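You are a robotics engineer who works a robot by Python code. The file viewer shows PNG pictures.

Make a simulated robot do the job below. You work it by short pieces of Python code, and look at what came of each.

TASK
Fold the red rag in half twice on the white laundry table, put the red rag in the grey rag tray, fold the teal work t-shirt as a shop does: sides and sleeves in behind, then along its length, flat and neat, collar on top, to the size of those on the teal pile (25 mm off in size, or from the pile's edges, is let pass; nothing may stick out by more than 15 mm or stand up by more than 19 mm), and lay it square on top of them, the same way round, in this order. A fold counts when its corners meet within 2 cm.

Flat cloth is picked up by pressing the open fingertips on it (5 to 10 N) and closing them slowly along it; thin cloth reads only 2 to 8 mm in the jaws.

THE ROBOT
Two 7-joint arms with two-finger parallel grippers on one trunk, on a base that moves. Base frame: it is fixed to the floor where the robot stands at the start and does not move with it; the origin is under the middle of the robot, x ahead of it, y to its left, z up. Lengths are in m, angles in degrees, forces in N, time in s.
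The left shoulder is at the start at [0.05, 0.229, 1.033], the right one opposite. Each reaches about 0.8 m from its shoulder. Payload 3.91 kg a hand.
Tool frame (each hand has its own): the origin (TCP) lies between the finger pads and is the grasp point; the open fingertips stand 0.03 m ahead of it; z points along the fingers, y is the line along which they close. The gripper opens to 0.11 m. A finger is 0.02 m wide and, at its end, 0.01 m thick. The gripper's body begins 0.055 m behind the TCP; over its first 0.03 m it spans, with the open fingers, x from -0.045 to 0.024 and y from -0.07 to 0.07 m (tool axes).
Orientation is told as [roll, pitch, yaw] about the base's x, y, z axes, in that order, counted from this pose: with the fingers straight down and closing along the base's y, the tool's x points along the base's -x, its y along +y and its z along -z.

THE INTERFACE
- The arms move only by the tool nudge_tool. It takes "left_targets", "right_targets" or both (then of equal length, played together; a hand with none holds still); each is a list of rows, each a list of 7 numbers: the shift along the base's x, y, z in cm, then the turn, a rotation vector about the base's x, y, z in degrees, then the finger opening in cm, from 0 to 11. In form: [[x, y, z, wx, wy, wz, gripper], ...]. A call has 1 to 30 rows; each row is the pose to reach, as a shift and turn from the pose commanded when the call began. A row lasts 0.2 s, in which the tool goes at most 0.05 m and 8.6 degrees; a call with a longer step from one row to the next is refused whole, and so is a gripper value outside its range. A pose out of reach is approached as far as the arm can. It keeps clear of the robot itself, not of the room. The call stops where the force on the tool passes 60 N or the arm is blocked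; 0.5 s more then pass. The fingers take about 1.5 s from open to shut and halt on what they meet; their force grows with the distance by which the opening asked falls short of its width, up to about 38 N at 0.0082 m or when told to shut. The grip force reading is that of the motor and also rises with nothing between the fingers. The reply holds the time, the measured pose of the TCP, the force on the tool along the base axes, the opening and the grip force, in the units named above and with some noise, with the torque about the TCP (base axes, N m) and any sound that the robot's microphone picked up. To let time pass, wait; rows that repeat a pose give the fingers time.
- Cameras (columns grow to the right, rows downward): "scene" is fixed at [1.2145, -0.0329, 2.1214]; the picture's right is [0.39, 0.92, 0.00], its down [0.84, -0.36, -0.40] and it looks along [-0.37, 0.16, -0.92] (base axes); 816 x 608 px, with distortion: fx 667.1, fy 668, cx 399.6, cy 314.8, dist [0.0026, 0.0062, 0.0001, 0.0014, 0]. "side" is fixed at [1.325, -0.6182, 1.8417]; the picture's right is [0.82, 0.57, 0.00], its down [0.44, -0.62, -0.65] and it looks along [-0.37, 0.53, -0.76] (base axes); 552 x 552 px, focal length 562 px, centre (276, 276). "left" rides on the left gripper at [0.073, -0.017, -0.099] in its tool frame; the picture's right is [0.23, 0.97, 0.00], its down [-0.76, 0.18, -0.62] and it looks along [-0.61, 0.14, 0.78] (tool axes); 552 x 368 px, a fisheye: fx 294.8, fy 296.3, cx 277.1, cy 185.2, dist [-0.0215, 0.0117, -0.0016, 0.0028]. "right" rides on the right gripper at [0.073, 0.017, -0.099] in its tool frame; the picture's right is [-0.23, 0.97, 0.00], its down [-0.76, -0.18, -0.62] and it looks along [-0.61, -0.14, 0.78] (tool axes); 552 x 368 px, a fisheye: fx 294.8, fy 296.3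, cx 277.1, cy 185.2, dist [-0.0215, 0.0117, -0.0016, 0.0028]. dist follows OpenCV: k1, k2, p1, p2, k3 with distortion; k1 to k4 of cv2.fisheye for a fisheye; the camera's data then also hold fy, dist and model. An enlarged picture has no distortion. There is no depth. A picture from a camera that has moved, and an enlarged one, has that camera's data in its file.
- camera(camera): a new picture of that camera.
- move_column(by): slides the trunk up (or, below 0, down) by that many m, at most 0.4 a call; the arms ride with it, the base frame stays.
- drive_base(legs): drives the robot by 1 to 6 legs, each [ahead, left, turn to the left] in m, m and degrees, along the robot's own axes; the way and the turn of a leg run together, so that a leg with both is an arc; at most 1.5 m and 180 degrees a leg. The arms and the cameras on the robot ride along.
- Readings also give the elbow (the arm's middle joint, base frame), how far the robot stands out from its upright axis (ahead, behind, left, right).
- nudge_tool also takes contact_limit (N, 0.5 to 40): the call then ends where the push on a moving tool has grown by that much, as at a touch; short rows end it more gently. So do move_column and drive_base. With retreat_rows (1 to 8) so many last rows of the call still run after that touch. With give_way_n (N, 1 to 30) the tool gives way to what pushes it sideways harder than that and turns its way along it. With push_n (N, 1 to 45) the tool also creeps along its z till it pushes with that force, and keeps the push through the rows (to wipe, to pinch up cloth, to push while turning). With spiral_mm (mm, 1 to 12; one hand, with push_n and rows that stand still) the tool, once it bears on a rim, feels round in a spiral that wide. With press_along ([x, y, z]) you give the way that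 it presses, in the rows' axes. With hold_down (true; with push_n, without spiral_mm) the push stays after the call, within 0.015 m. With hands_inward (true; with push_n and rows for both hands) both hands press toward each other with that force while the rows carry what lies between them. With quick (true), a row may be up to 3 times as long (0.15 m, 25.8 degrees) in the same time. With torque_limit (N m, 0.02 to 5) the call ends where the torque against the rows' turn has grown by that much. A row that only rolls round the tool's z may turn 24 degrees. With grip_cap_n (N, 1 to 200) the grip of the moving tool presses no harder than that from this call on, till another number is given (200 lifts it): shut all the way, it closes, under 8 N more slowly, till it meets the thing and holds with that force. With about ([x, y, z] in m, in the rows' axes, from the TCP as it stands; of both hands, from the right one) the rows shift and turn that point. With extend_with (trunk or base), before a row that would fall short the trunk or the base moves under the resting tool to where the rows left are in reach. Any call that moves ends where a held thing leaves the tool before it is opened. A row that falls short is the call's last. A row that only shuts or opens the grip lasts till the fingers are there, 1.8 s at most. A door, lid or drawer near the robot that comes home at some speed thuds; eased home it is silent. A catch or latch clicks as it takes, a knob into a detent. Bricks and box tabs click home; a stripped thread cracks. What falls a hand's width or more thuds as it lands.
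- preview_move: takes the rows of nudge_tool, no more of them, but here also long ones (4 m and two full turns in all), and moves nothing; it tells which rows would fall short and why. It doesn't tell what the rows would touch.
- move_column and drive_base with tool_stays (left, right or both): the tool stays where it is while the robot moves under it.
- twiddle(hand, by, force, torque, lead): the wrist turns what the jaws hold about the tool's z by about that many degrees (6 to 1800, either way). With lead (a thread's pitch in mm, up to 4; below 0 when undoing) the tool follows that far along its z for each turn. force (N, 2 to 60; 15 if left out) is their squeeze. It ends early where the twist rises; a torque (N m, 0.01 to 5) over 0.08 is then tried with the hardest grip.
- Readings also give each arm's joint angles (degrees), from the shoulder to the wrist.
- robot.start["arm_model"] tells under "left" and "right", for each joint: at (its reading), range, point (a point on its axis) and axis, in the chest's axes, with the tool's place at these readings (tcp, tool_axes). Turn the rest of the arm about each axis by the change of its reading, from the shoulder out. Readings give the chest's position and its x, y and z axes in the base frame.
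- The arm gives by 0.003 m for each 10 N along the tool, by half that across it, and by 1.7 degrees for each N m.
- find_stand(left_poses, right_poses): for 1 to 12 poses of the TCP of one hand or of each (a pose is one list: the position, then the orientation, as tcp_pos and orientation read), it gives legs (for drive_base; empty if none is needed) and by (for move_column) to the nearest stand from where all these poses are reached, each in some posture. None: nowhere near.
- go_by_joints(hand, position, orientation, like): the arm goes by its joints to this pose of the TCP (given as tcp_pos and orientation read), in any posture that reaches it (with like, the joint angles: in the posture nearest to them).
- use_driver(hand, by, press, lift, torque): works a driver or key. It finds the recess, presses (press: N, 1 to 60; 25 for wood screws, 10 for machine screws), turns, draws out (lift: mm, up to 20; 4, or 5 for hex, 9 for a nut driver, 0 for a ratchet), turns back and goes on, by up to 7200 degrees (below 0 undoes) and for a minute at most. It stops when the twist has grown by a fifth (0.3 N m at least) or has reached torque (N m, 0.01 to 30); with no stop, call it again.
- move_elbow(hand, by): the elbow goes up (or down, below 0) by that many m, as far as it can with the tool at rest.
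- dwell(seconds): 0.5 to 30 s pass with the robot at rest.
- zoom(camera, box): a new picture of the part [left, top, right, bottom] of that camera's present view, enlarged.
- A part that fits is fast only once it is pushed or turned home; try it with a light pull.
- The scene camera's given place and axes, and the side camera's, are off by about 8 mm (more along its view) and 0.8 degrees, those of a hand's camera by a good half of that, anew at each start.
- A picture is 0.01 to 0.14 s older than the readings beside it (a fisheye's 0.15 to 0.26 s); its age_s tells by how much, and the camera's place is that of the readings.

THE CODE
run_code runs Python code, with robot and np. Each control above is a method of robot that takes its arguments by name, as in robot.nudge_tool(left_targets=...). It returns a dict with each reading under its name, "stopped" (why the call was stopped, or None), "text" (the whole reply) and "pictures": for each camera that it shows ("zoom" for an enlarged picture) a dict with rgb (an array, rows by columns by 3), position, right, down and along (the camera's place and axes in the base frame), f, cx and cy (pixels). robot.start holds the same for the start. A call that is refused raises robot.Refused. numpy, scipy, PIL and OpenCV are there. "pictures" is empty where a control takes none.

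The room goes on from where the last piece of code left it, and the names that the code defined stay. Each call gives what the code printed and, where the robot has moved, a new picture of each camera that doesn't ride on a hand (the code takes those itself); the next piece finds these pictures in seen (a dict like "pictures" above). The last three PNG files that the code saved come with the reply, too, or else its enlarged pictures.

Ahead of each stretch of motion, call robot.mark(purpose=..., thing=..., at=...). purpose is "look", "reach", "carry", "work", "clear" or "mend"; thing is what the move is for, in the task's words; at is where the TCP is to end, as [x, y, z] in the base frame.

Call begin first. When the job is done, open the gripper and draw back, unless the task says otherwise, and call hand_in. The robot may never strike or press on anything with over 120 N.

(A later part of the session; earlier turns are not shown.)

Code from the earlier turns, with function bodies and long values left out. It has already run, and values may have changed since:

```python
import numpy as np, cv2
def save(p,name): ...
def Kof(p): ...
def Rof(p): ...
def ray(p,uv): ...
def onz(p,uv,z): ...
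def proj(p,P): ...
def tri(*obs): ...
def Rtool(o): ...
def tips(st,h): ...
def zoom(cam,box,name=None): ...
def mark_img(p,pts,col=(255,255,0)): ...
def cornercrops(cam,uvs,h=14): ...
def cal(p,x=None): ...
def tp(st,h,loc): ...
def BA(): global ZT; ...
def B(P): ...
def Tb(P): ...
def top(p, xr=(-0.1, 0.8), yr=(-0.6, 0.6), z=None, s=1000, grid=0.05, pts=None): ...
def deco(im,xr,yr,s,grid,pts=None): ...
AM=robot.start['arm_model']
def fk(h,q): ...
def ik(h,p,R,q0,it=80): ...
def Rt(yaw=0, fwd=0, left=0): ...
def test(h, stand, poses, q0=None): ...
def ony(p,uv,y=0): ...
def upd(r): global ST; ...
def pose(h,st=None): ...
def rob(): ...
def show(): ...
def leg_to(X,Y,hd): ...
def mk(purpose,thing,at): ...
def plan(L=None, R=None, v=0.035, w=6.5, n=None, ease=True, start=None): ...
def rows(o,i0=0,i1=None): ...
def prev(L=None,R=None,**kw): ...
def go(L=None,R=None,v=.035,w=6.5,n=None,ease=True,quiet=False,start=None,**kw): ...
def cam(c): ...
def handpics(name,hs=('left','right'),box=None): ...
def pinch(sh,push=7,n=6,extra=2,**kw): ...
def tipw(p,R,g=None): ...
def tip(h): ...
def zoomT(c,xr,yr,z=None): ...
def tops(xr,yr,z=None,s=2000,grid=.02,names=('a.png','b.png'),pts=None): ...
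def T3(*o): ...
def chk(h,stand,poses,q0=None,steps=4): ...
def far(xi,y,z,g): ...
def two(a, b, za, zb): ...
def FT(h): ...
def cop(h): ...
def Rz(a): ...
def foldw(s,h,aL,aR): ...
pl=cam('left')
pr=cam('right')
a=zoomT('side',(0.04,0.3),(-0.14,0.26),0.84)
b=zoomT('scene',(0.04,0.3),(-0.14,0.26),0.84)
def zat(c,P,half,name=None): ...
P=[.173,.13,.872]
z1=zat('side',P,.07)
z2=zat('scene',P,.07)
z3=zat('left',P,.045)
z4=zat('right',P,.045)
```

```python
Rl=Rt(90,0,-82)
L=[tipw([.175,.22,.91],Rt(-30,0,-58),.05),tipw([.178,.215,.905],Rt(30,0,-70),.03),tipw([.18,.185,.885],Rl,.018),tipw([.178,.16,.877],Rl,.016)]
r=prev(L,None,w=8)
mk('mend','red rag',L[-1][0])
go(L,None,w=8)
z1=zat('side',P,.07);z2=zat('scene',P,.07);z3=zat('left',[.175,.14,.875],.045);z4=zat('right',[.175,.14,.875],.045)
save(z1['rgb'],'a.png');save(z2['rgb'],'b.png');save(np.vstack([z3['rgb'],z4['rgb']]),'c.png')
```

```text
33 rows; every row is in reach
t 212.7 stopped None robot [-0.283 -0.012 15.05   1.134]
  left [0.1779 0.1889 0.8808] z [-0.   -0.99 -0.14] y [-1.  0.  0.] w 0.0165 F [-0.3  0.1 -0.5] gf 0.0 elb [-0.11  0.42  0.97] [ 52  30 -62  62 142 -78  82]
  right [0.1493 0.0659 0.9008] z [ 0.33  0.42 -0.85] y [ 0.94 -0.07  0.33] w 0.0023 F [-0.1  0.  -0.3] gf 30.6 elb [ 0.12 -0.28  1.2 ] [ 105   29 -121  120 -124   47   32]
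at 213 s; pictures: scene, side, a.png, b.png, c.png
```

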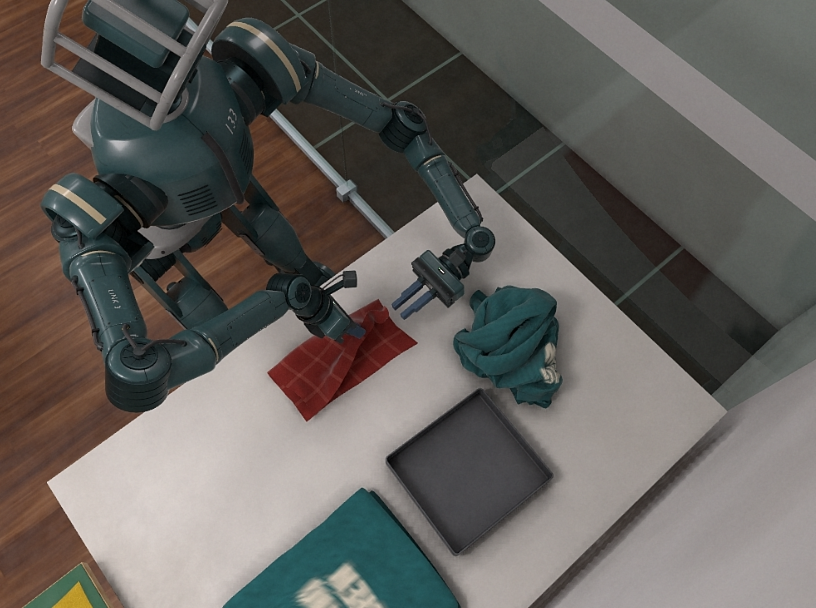

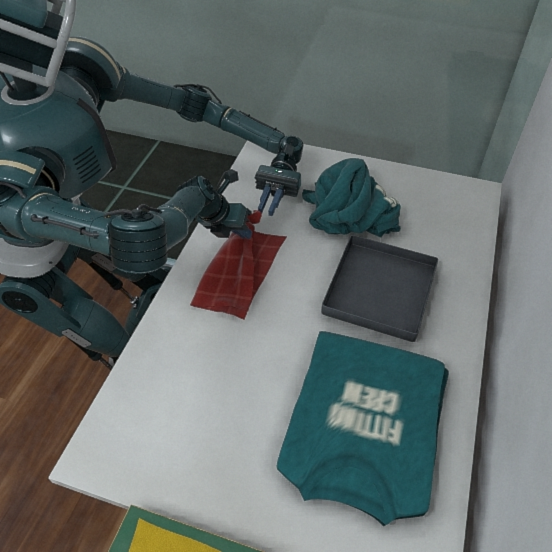

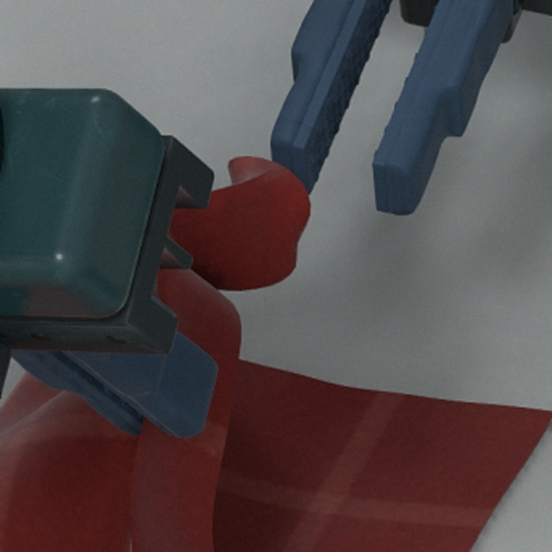

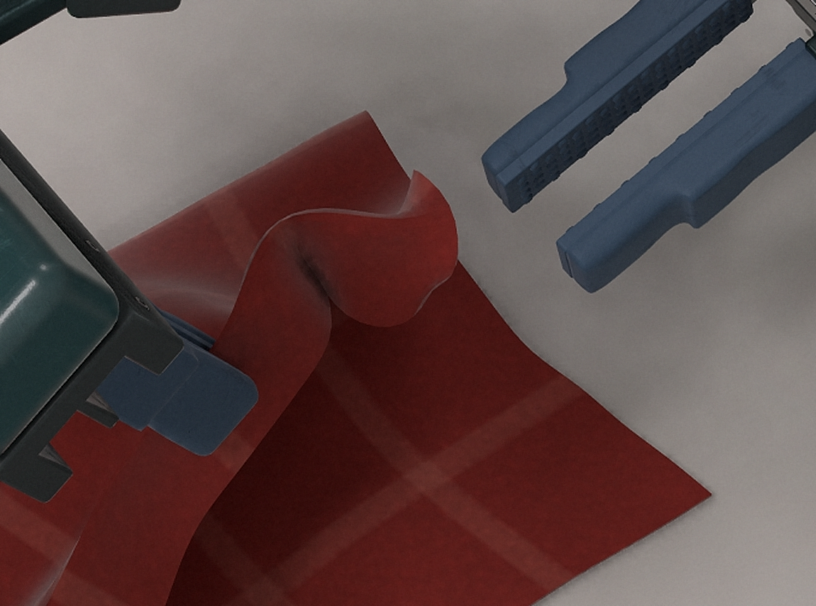

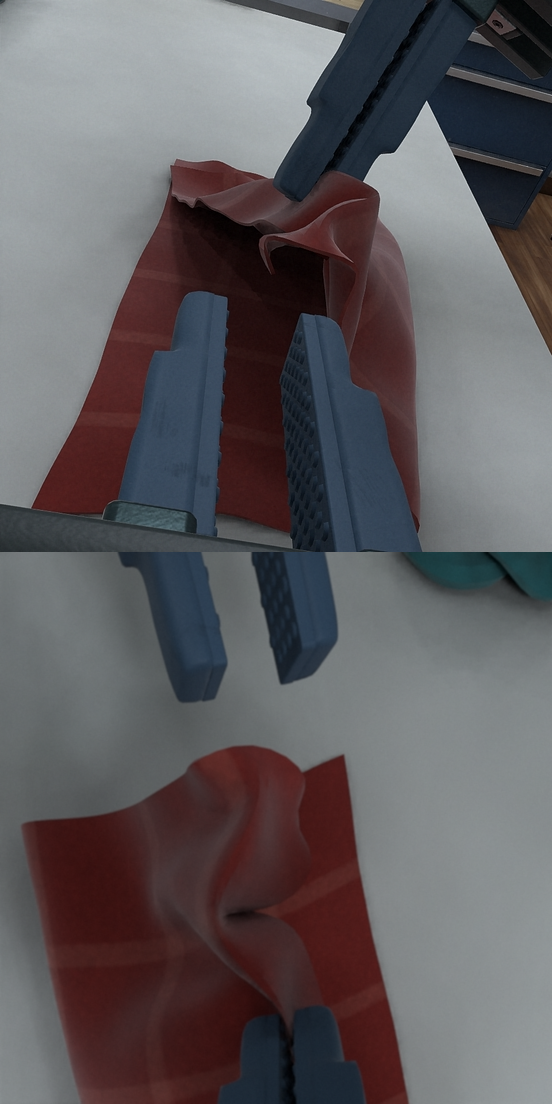

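```python
print('bend',T3((z3,(353,262)),(z2,(415,171)),(z1,(231,162))))
print('tip',T3((z3,(272,272)),(z2,(440,280))),T3((z3,(272,272)),(z1,(298,245))))
print('top',T3((z3,(263,236)),(z1,(308,205)),(z2,(457,235))))
# fingers as seen
print('near finger tip top-inner',T3((z3,(302,314)),(z2,(503,188)),(z1,(290,168))))
print('far finger tip top-inner',T3((z3,(226,296)),(z2,(557,240)),(z1,(374,166))))
print(tip('left'))
z5=zat('left',[.172,.135,.878],.025);save(z5['rgb'],'c.png')
```

```text
bend (array([0.1568, 0.1451, 0.8938]), array([0.001 , 0.0011, 0.0008]))
tip (array([0.176 , 0.1368, 0.8809]), array([0.0003, 0.0003])) (array([0.1763, 0.1351, 0.8796]), array([0.001, 0.001]))
top (array([0.1782, 0.1407, 0.8925]), array([0.0029, 0.003 , 0.0047]))
near finger tip top-inner (array([0.1684, 0.1593, 0.884 ]), array([0.0011, 0.0024, 0.0023]))
far finger tip top-inner (array([0.1883, 0.1615, 0.887 ]), array([0.0003, 0.0007, 0.0008]))
[0.1778 0.1592 0.8765]
at 213 s; pictures: c.png
```

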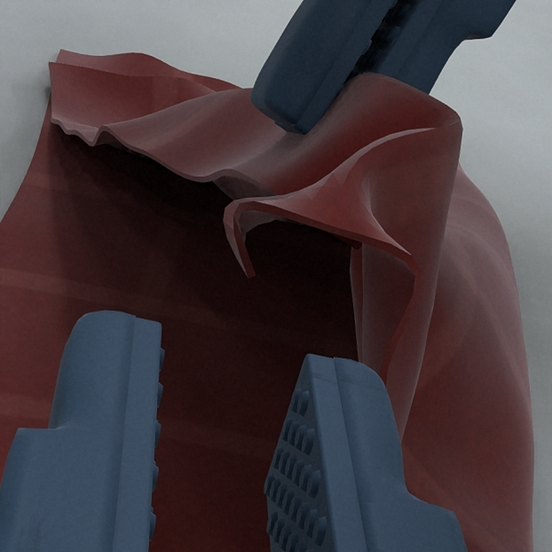

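```python
L=[tipw([.1775,.124,.8765],Rl,.0155)]
mk('mend','red rag',L[-1][0])
go(L,None,v=.015,quiet=True)
z3=zat('left',[.175,.13,.878],.03)
go([(None,None,0)],None,n=3)
z1=zat('side',P,.07);z2=zat('scene',P,.07);z5=zat('left',[.175,.13,.878],.03);z4=zat('right',[.175,.13,.875],.045)
save(z1['rgb'],'a.png');save(z2['rgb'],'b.png');save(np.hstack([z3['rgb'],z5['rgb'],z4['rgb']]),'c.png')
```

```text
t 215.0 stopped None robot [-0.283 -0.012 15.05   1.134]
  left [0.1775 0.1541 0.881 ] z [-0.   -0.99 -0.14] y [-1.  0. -0.] w 0.0 F [ 0.   0.  -0.5] gf 29.3 elb [-0.11  0.41  0.96] [ 50  28 -62  65 140 -73  84]
  right [0.1493 0.0659 0.9008] z [ 0.33  0.42 -0.85] y [ 0.94 -0.07  0.33] w 0.0023 F [ 0.1  0.3 -0.2] gf 31.1 elb [ 0.12 -0.28  1.2 ] [ 105   29 -121  120 -124   47   32]
at 215 s; pictures: scene, side, a.png, b.png, c.png
```

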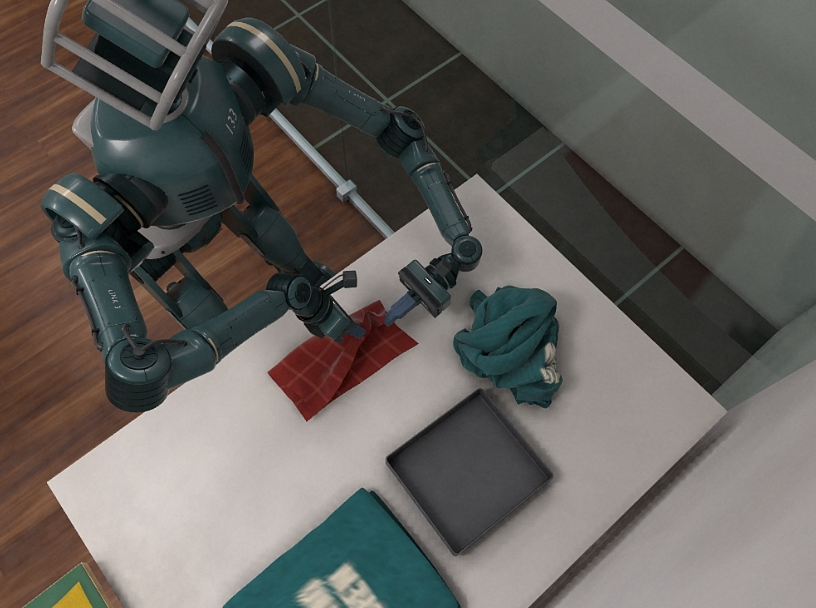

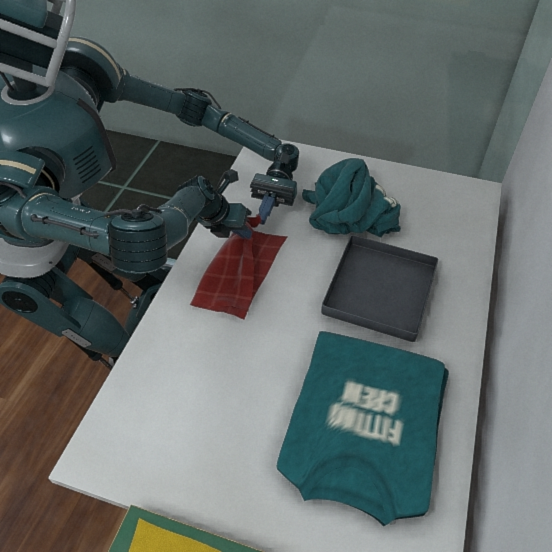

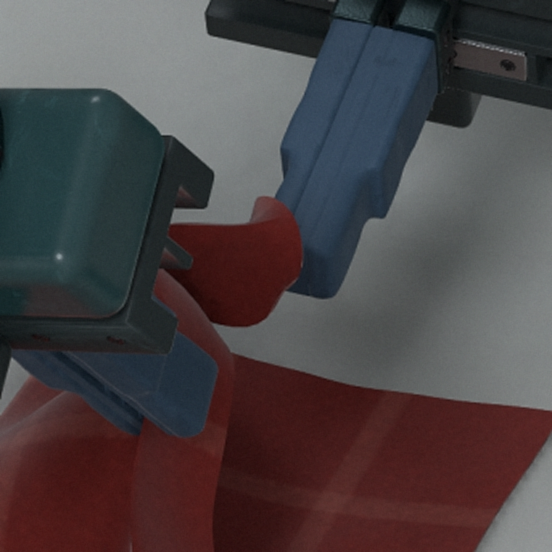

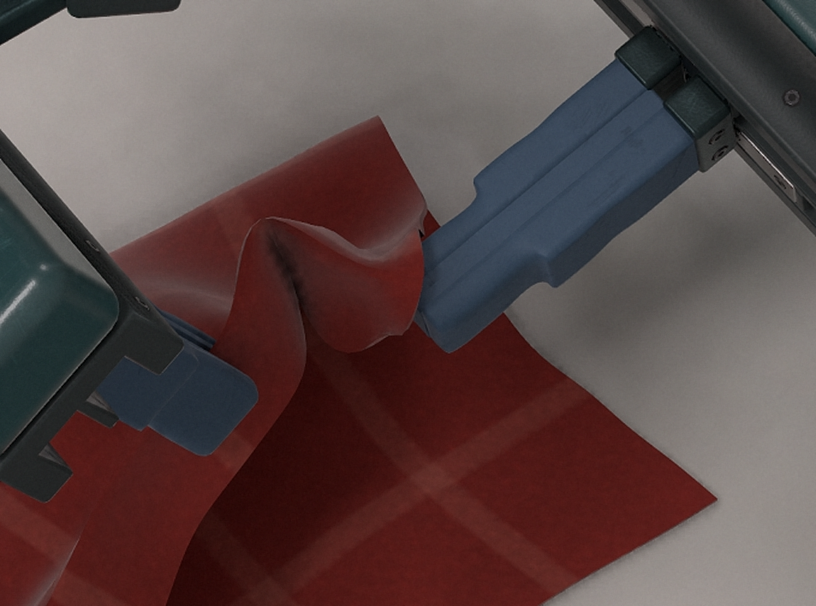

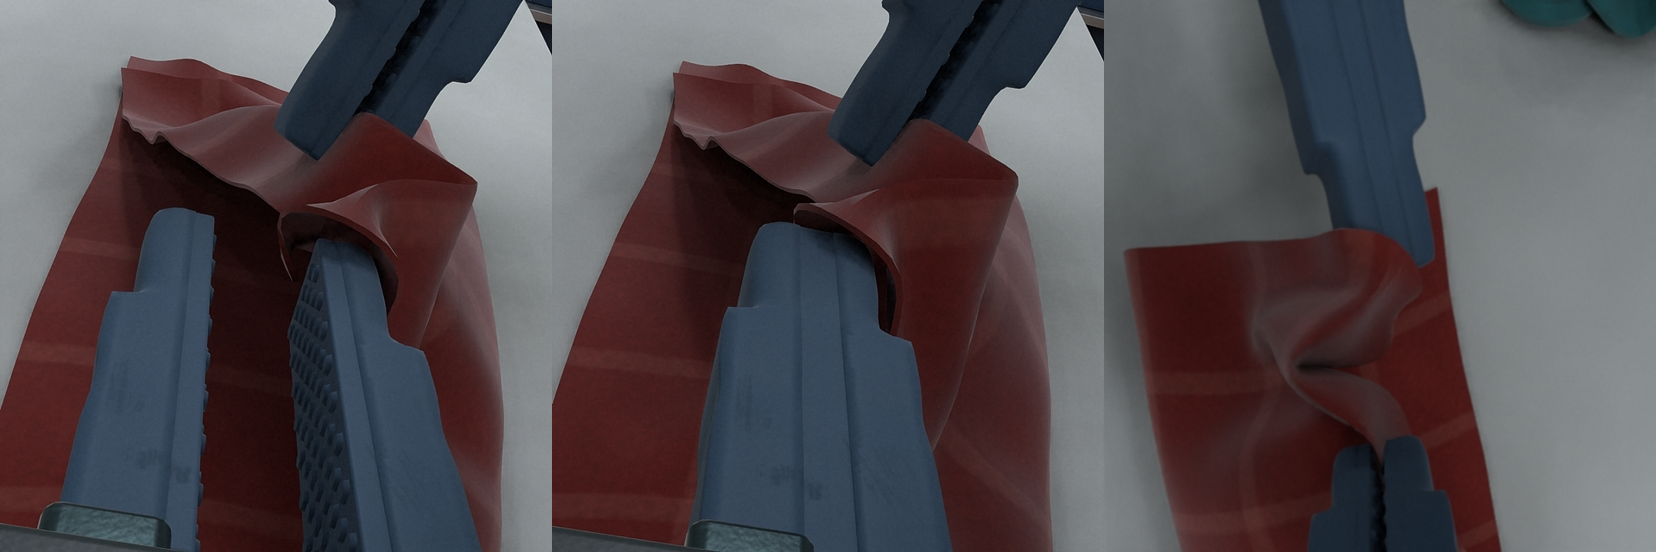

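```python
L=[tipw([.1785,.124,.8715],Rl,.015)]
mk('mend','red rag',L[-1][0])
go(L,None,n=3)
z1=zat('side',[.172,.125,.88],.04);z2=zat('scene',[.172,.125,.88],.04);z5=zat('left',[.175,.125,.878],.025);z4=zat('right',[.175,.125,.878],.03)
save(z1['rgb'],'a.png');save(z2['rgb'],'b.png');save(np.hstack([z5['rgb'],z4['rgb']]),'c.png')
```

```text
t 216.1 stopped None robot [-0.283 -0.012 15.05   1.134]
  left [0.1785 0.1536 0.8763] z [-0.   -0.99 -0.14] y [-1.  0. -0.] w 0.0149 F [-0.1 -0.2 -0.3] gf 0.1 elb [-0.11  0.41  0.96] [ 50  28 -62  64 140 -73  83]
  right [0.1493 0.066  0.9009] z [ 0.33  0.42 -0.85] y [ 0.94 -0.07  0.33] w 0.0023 F [-0.1  0.3 -0.3] gf 31.0 elb [ 0.12 -0.28  1.2 ] [ 105   29 -121  120 -124   47   32]
at 216 s; pictures: scene, side, a.png, b.png, c.png
```

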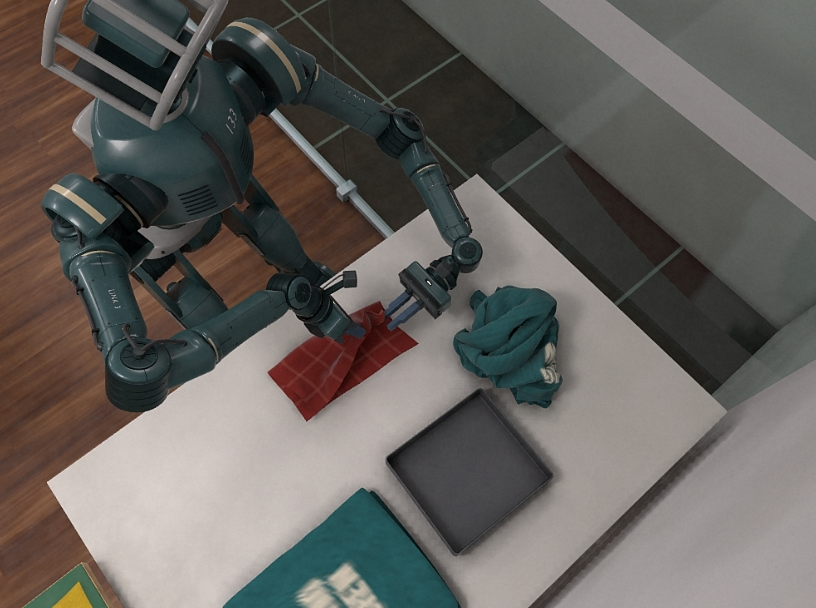

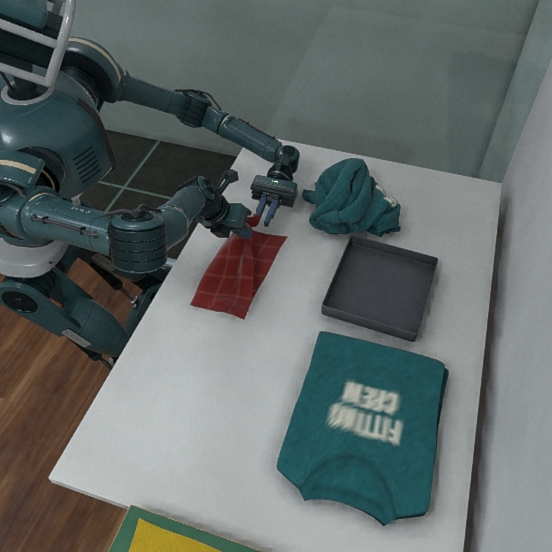

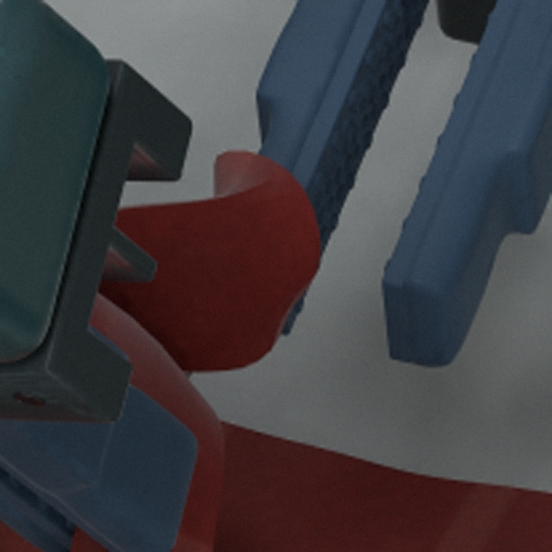

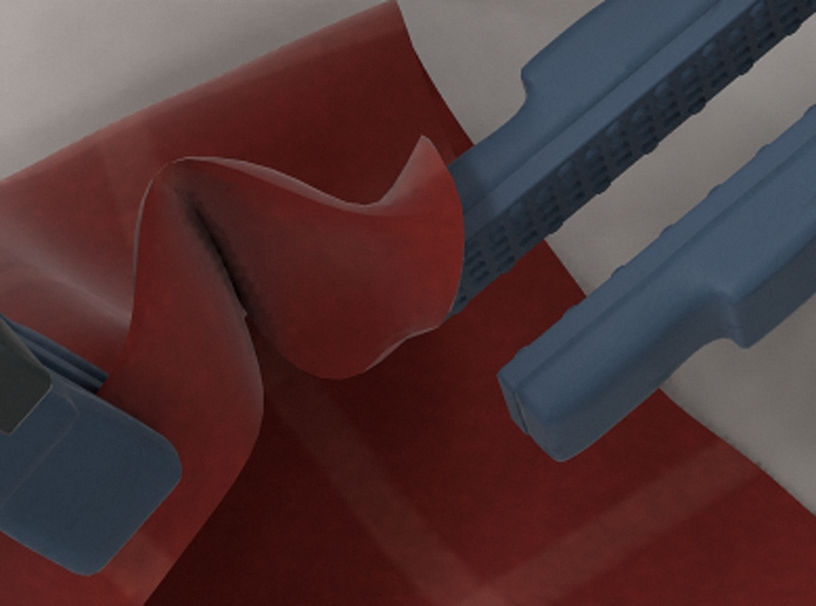

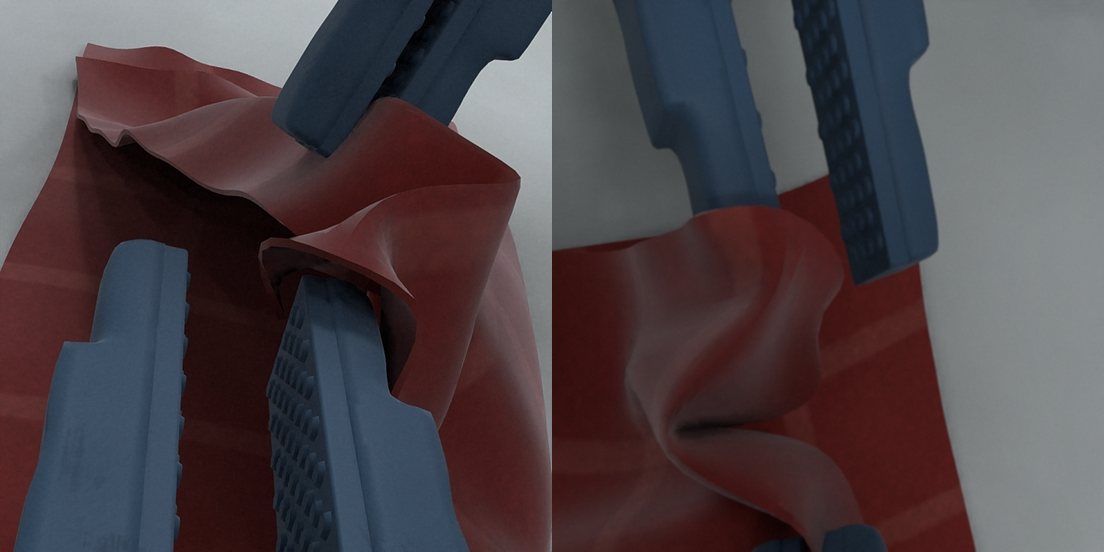

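```python
for s in [(405,340),(440,325),(372,366)]: print(s,T3((z5,(279,318)),(z2,s)))
print(T3((z5,(279,318)),(z1,(303,297))),T3((z5,(279,318)),(z4,(822-552,312))))
print('bend',T3((z5,(412,296)),(z2,(424,136)),(z1,(220,155))))
print('top',T3((z5,(262,243)),(z2,(450,310))),T3((z5,(262,243)),(z1,(320,262))),T3((z5,(262,243)),(z4,(843-552,272))))
print('far tip',T3((z5,(186,250)),(z2,(499,374)),(z1,(383,283))))
print('near tip',T3((z5,(303,277)),(z1,(280,265))))
```

```text
(405, 340) (array([0.1726, 0.1235, 0.8717]), array([0.0006, 0.0006]))
(440, 325) (array([0.1741, 0.1277, 0.8747]), array([0.0013, 0.0013]))
(372, 366) (array([0.1715, 0.1187, 0.8681]), array([0.0006, 0.0006]))
(array([0.174 , 0.1275, 0.8745]), array([0.0013, 0.0013])) (array([0.1741, 0.1253, 0.8741]), array([0.0018, 0.0018]))
bend (array([0.1589, 0.1382, 0.8903]), array([0.0006, 0.0009, 0.0007]))
top (array([0.1784, 0.1269, 0.8863]), array([0.0001, 0.0001])) (array([0.1785, 0.1252, 0.885 ]), array([0.0005, 0.0005])) (array([0.1777, 0.1274, 0.8864]), array([0.0006, 0.0006]))
far tip (array([0.1883, 0.1268, 0.8823]), array([0.0004, 0.0003, 0.0004]))
near tip (array([0.1717, 0.1261, 0.8815]), array([0.0006, 0.0006]))
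at 216 s; pictures: none, as the robot has not moved
```

```python
pr_,Rr_=pose('right');tr=tip('right')
piv=np.array([.168,.126,0])
def about(p,a,piv): return piv+Rz(a)@(np.array(p)-piv)
print(tr,about(tr,25,piv))
Rr2=Rz(25)@Rr_
Rl2=Rz(-12)@Rt(90,0,-78)
print(Rl2[:,2],Rl2[:,1])
L=[tipw([.1775,.119,.8715],Rl2,.015)];R=[tipw(about(tr,25,piv)+[-.002,0,0],Rr2,0)]
r=prev(L,R)
print(AM['left']['range'])
```

```text
[0.1592 0.0785 0.8755] [0.1801 0.0793 0.8755]
[-0.2034 -0.9568 -0.2079] [-0.9781  0.2079 -0.    ]
5 rows; every row is in reach
[[-66.0, 170.0], [-23.0, 147.0], [-147.0, 147.0], [2.0, 144.0], [-164.0, 164.0], [-115.0, 115.0], [-172.0, 172.0]]
at 216 s; pictures: scene, side
```

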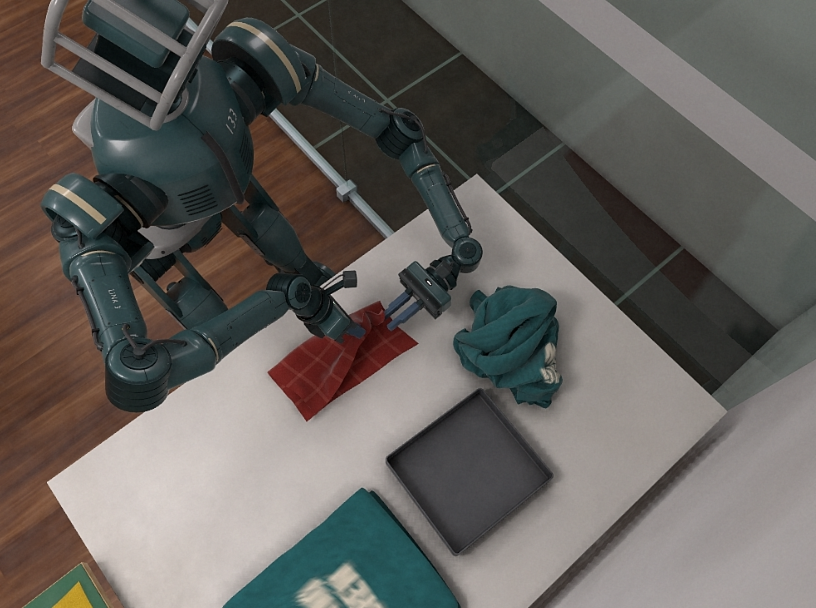

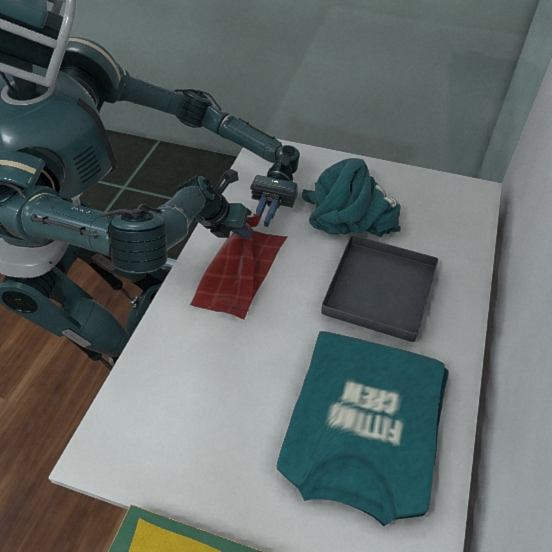

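```python
Rl2=Rz(-14)@Rt(90,0,-76)
L=[tipw([.1765,.119,.8715],Rl2,.015)]
mk('mend','red rag',L[-1][0])
go(L,R,w=5)
def views(P,h=.04):
    z1=zat('side',P,h);z2=zat('scene',P,h);z5=zat('left',P,h*.65);z4=zat('right',P,h*.75)
    save(z1['rgb'],'a.png');save(z2['rgb'],'b.png');save(np.hstack([z5['rgb'],z4['rgb']]),'c.png');return z1,z2,z5,z4
z1,z2,z5,z4=views([.172,.122,.878])
```

```text
t 217.8 stopped None robot [-0.283 -0.012 15.05   1.134]
  left [0.1836 0.1474 0.8781] z [-0.23 -0.94 -0.24] y [-0.97  0.24  0.  ] w 0.0149 F [ 0.1 -0.  -0.5] gf 0.1 elb [-0.06  0.37  0.98] [ 59  19 -66  50 136 -89  80]
  right [0.1754 0.0635 0.9006] z [ 0.12  0.52 -0.85] y [0.88 0.33 0.33] w 0.0023 F [-0.4  0.1 -0.3] gf 30.8 elb [ 0.12 -0.3   1.2 ] [ 107   33 -124  110  -95   31  -20]
at 219 s; pictures: scene, side, a.png, b.png, c.png
```

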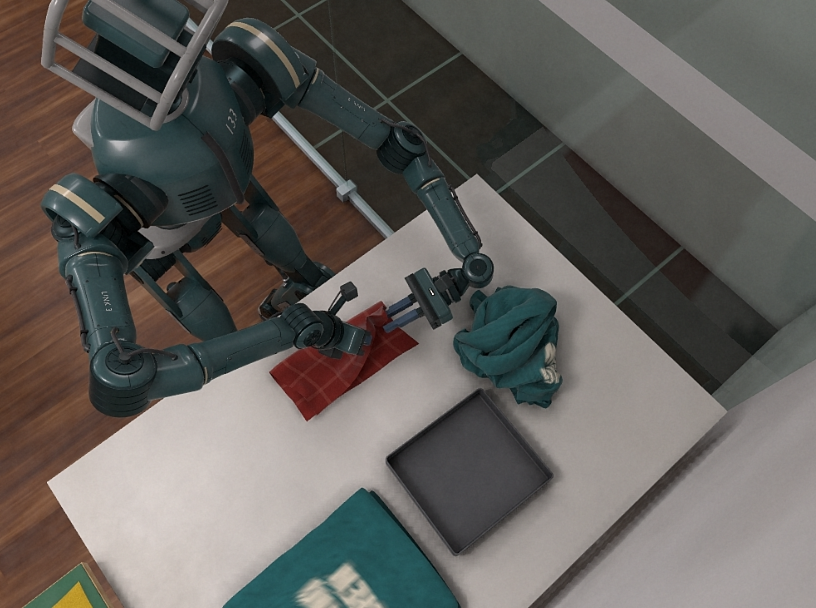

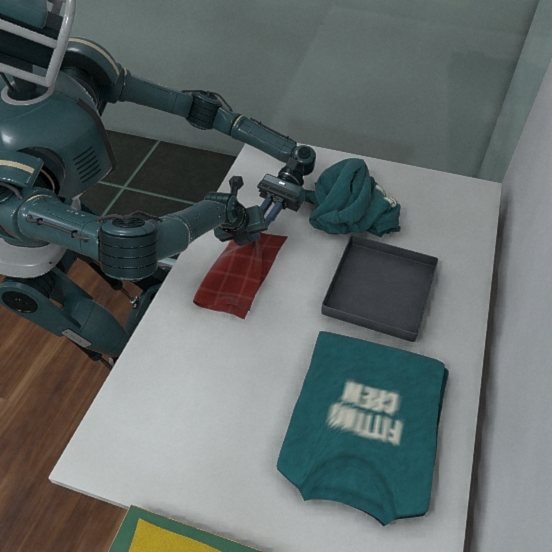

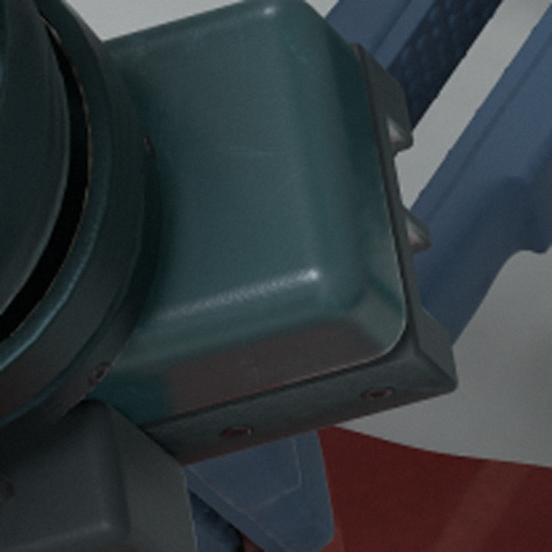

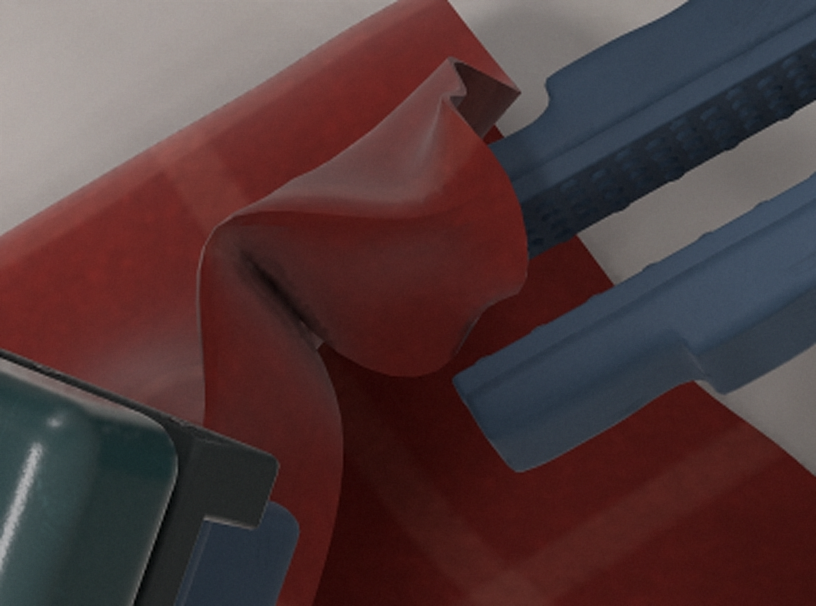

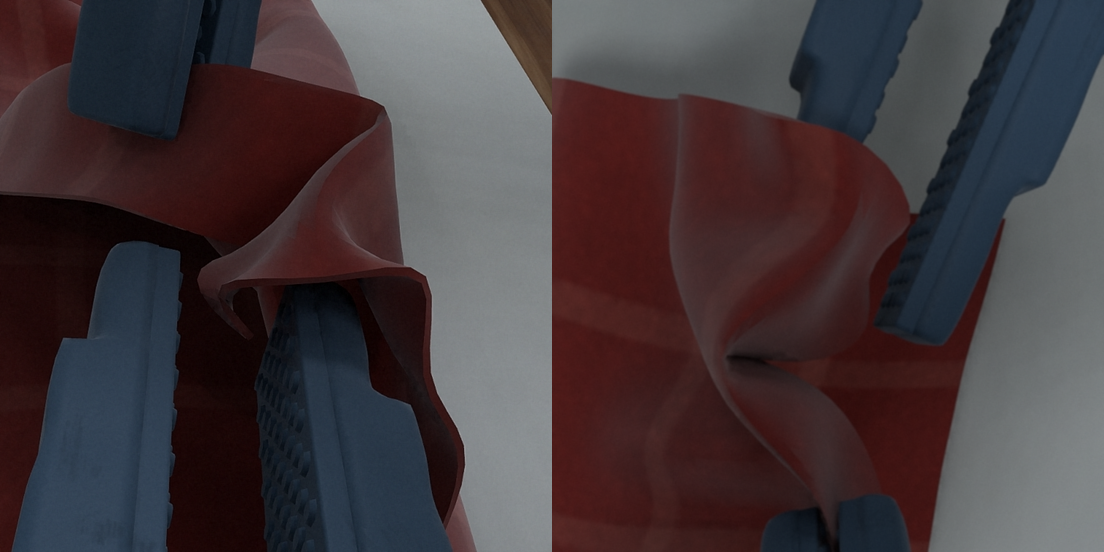

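```python
Rl2=pose('left')[1]
L=[tipw(tip('left')+[-.002,-.001,.001],Rl2,0)]
mk('mend','red rag',L[-1][0])
go(L,None,n=3)
z1,z2,z5,z4=views([.172,.122,.878])
```

```text
t 220.4 stopped None robot [-0.283 -0.012 15.05   1.134]
  left [0.1815 0.1468 0.8791] z [-0.23 -0.94 -0.24] y [-0.97  0.24  0.  ] w 0.0013 F [-0.1  0.  -0.4] gf 38.0 elb [-0.07  0.37  0.98] [ 58  20 -66  51 136 -88  81]
  right [0.1753 0.0634 0.9005] z [ 0.12  0.52 -0.85] y [0.88 0.33 0.33] w 0.0023 F [-0.5  0.1 -0.1] gf 30.8 elb [ 0.12 -0.3   1.2 ] [ 107   33 -124  110  -95   31  -20]
at 220 s; pictures: scene, side, a.png, b.png, c.png
```

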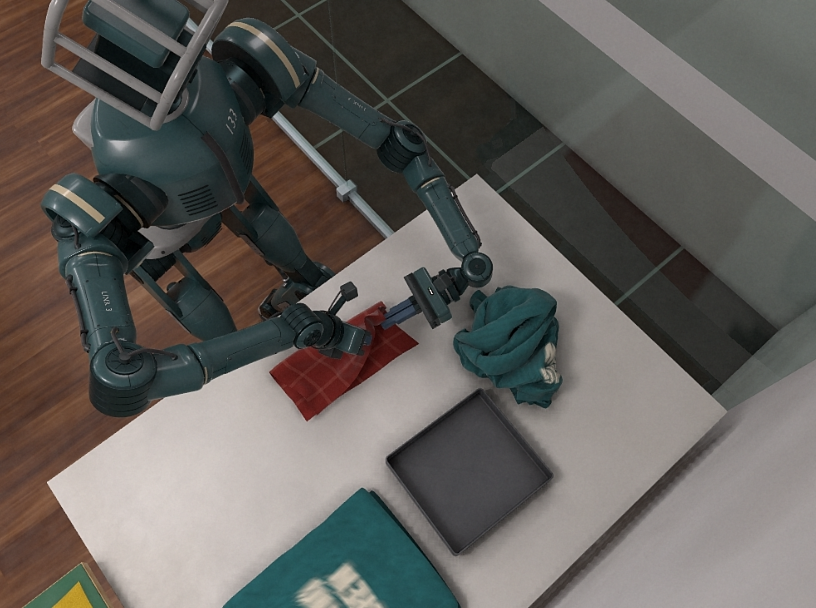

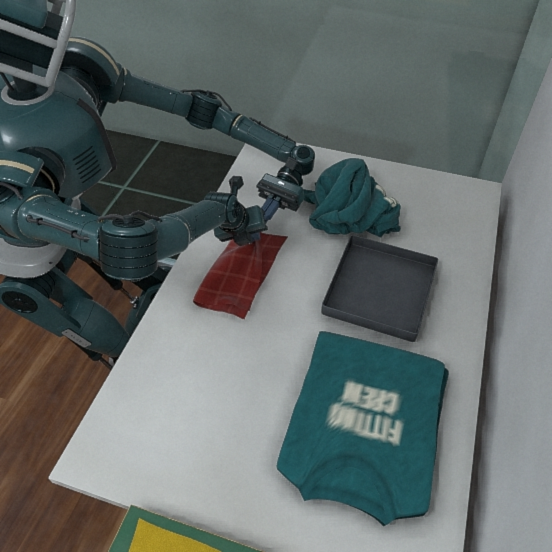

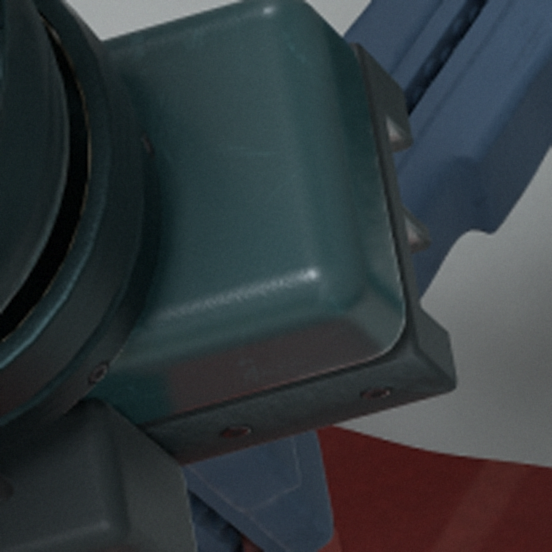

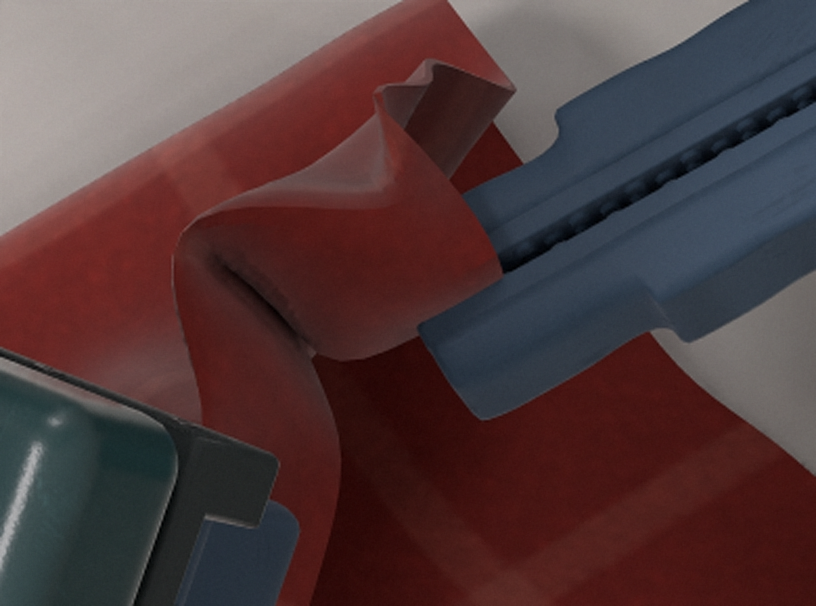

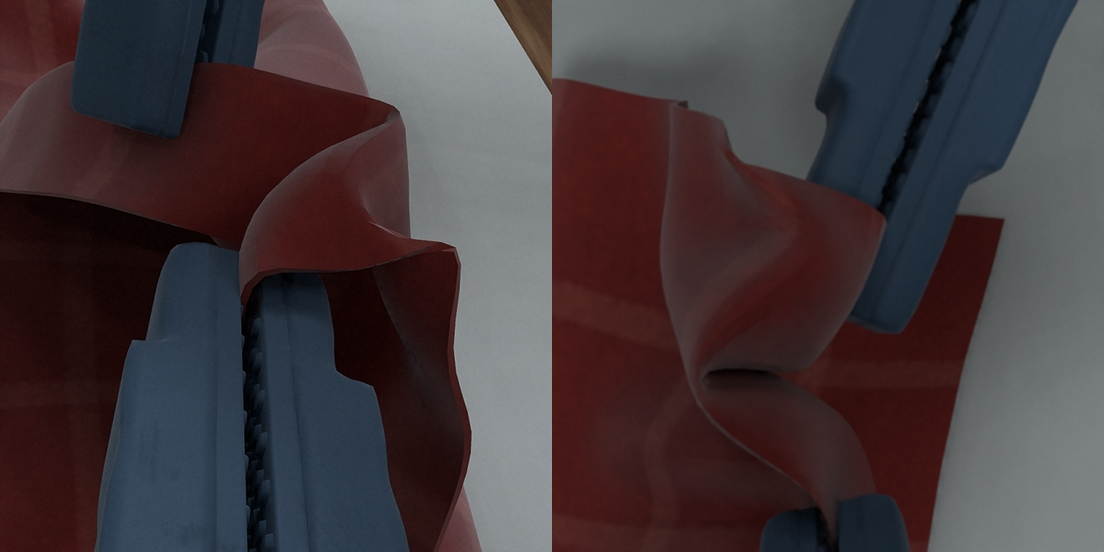

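```python
L=[tipw([.187,.135,.882],Rz(-7)@Rt(45,0,-68),0),tipw([.195,.15,.888],Rt(0,0,-60),0)]
r=prev(L,None,w=8)
mk('mend','red rag',L[-1][0])
go(L,None,w=8)
z1,z2,z5,z4=views([.18,.13,.878],.07)
```

```text
14 rows; every row is in reach
t 223.6 stopped None robot [-0.283 -0.012 15.05   1.134]
  left [0.1953 0.1746 0.9029] z [-0.   -0.87 -0.5 ] y [ 0.01  0.5  -0.87] w 0.0013 F [-0.  -3.2 -0.5] gf 38.1 elb [-0.1   0.42  0.99] [ 57  29 -57  71 116 -76  12]
  right [0.1755 0.0644 0.901 ] z [ 0.12  0.52 -0.85] y [0.88 0.33 0.33] w 0.0023 F [-0.2  3.5 -0.2] gf 30.7 elb [ 0.12 -0.3   1.2 ] [ 107   32 -124  110  -95   31  -20]
at 224 s; pictures: scene, side, a.png, b.png, c.png
```

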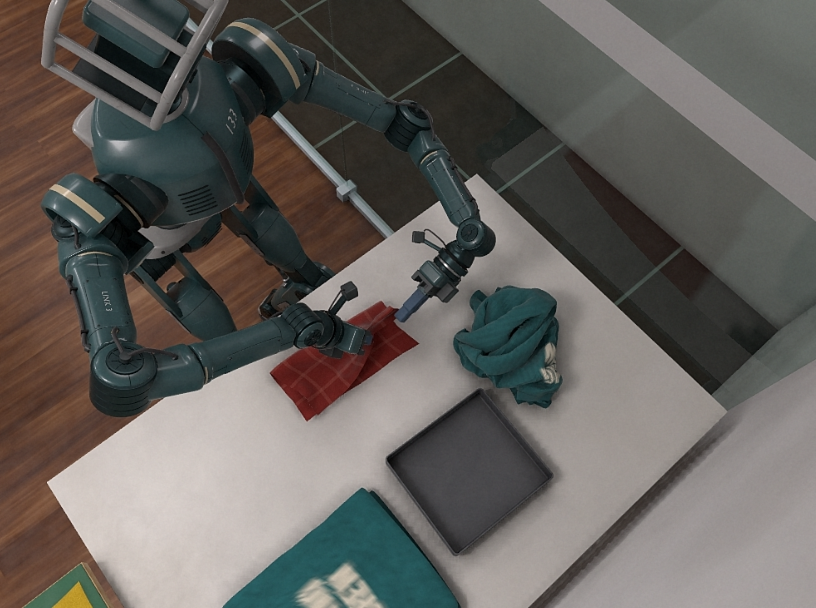

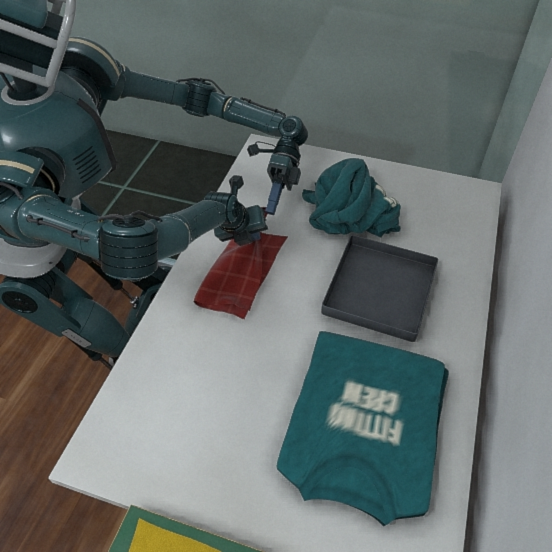

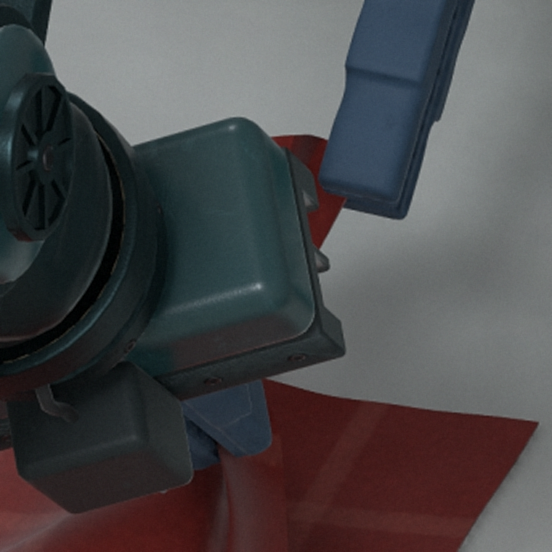

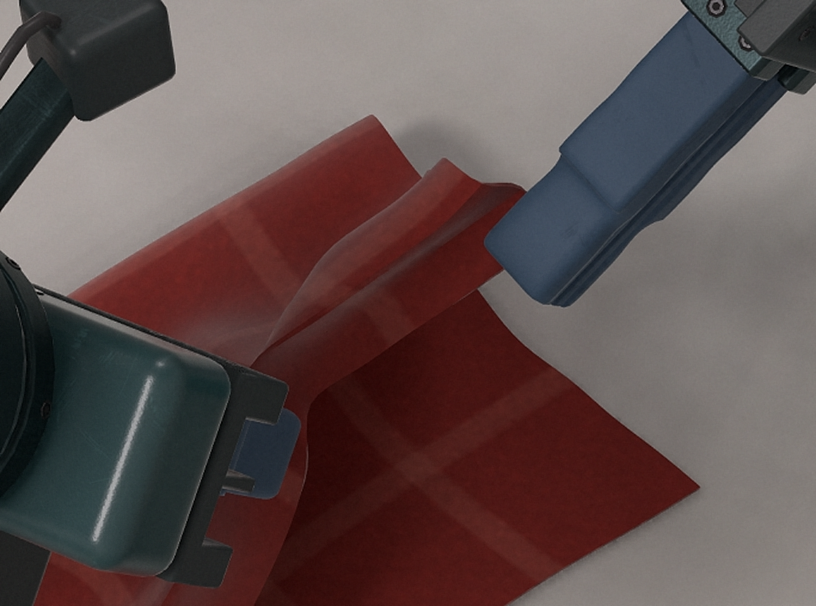

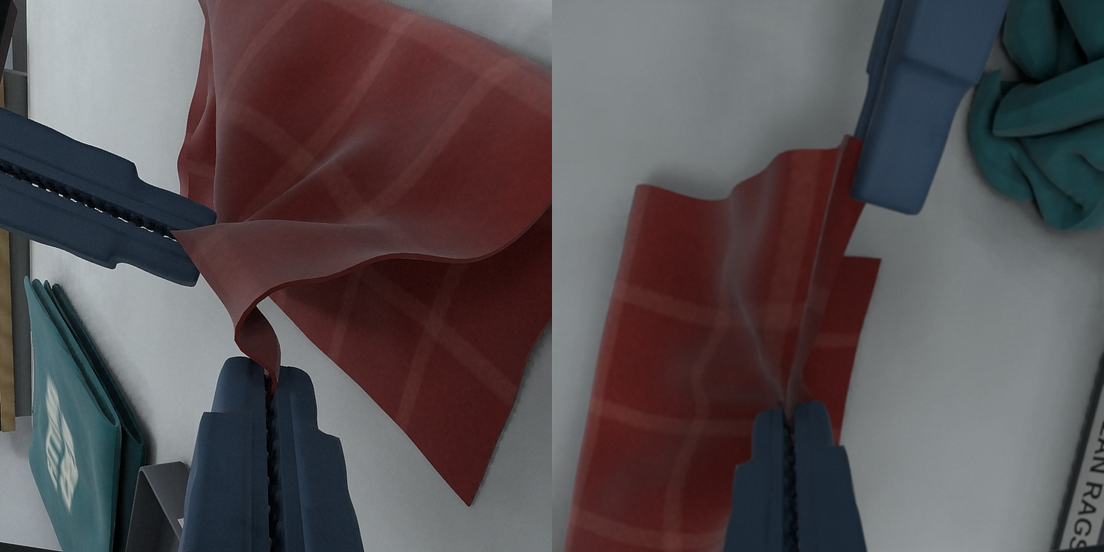

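```python
pr_,Rr_=pose('right');tr=tip('right')
R=[tipw(tr,Rr_,.016),tipw(tr-Rr_[:,2]*.025,Rr_,.02),tipw([.12,.03,.90],Rt(-80,10,30),.02)]
mk('clear','red rag',R[-1][0])
go(None,R)
ps=tops((0.04,0.28),(-0.16,0.24),s=2000)
z5=cam('left');z4=cam('right');save(np.hstack([z5['rgb'],z4['rgb']]),'c.png')
```

```text
t 225.4 stopped None robot [-0.283 -0.012 15.05   1.134]
  left [0.1948 0.1755 0.9031] z [-0.   -0.87 -0.5 ] y [-0.    0.5  -0.87] w 0.0013 F [ 0.1 -0.  -0.6] gf 38.2 elb [-0.1   0.42  0.99] [ 57  29 -58  71 116 -77  12]
  right [0.115  0.0138 0.9254] z [ 0.17  0.5  -0.85] y [0.96 0.11 0.25] w 0.0198 F [-0.1  0.2 -0.2] gf 0.0 elb [ 0.09 -0.35  1.21] [ 112   43 -125  130 -110   38   10]
at 225 s; pictures: scene, side, a.png, b.png, c.png
```

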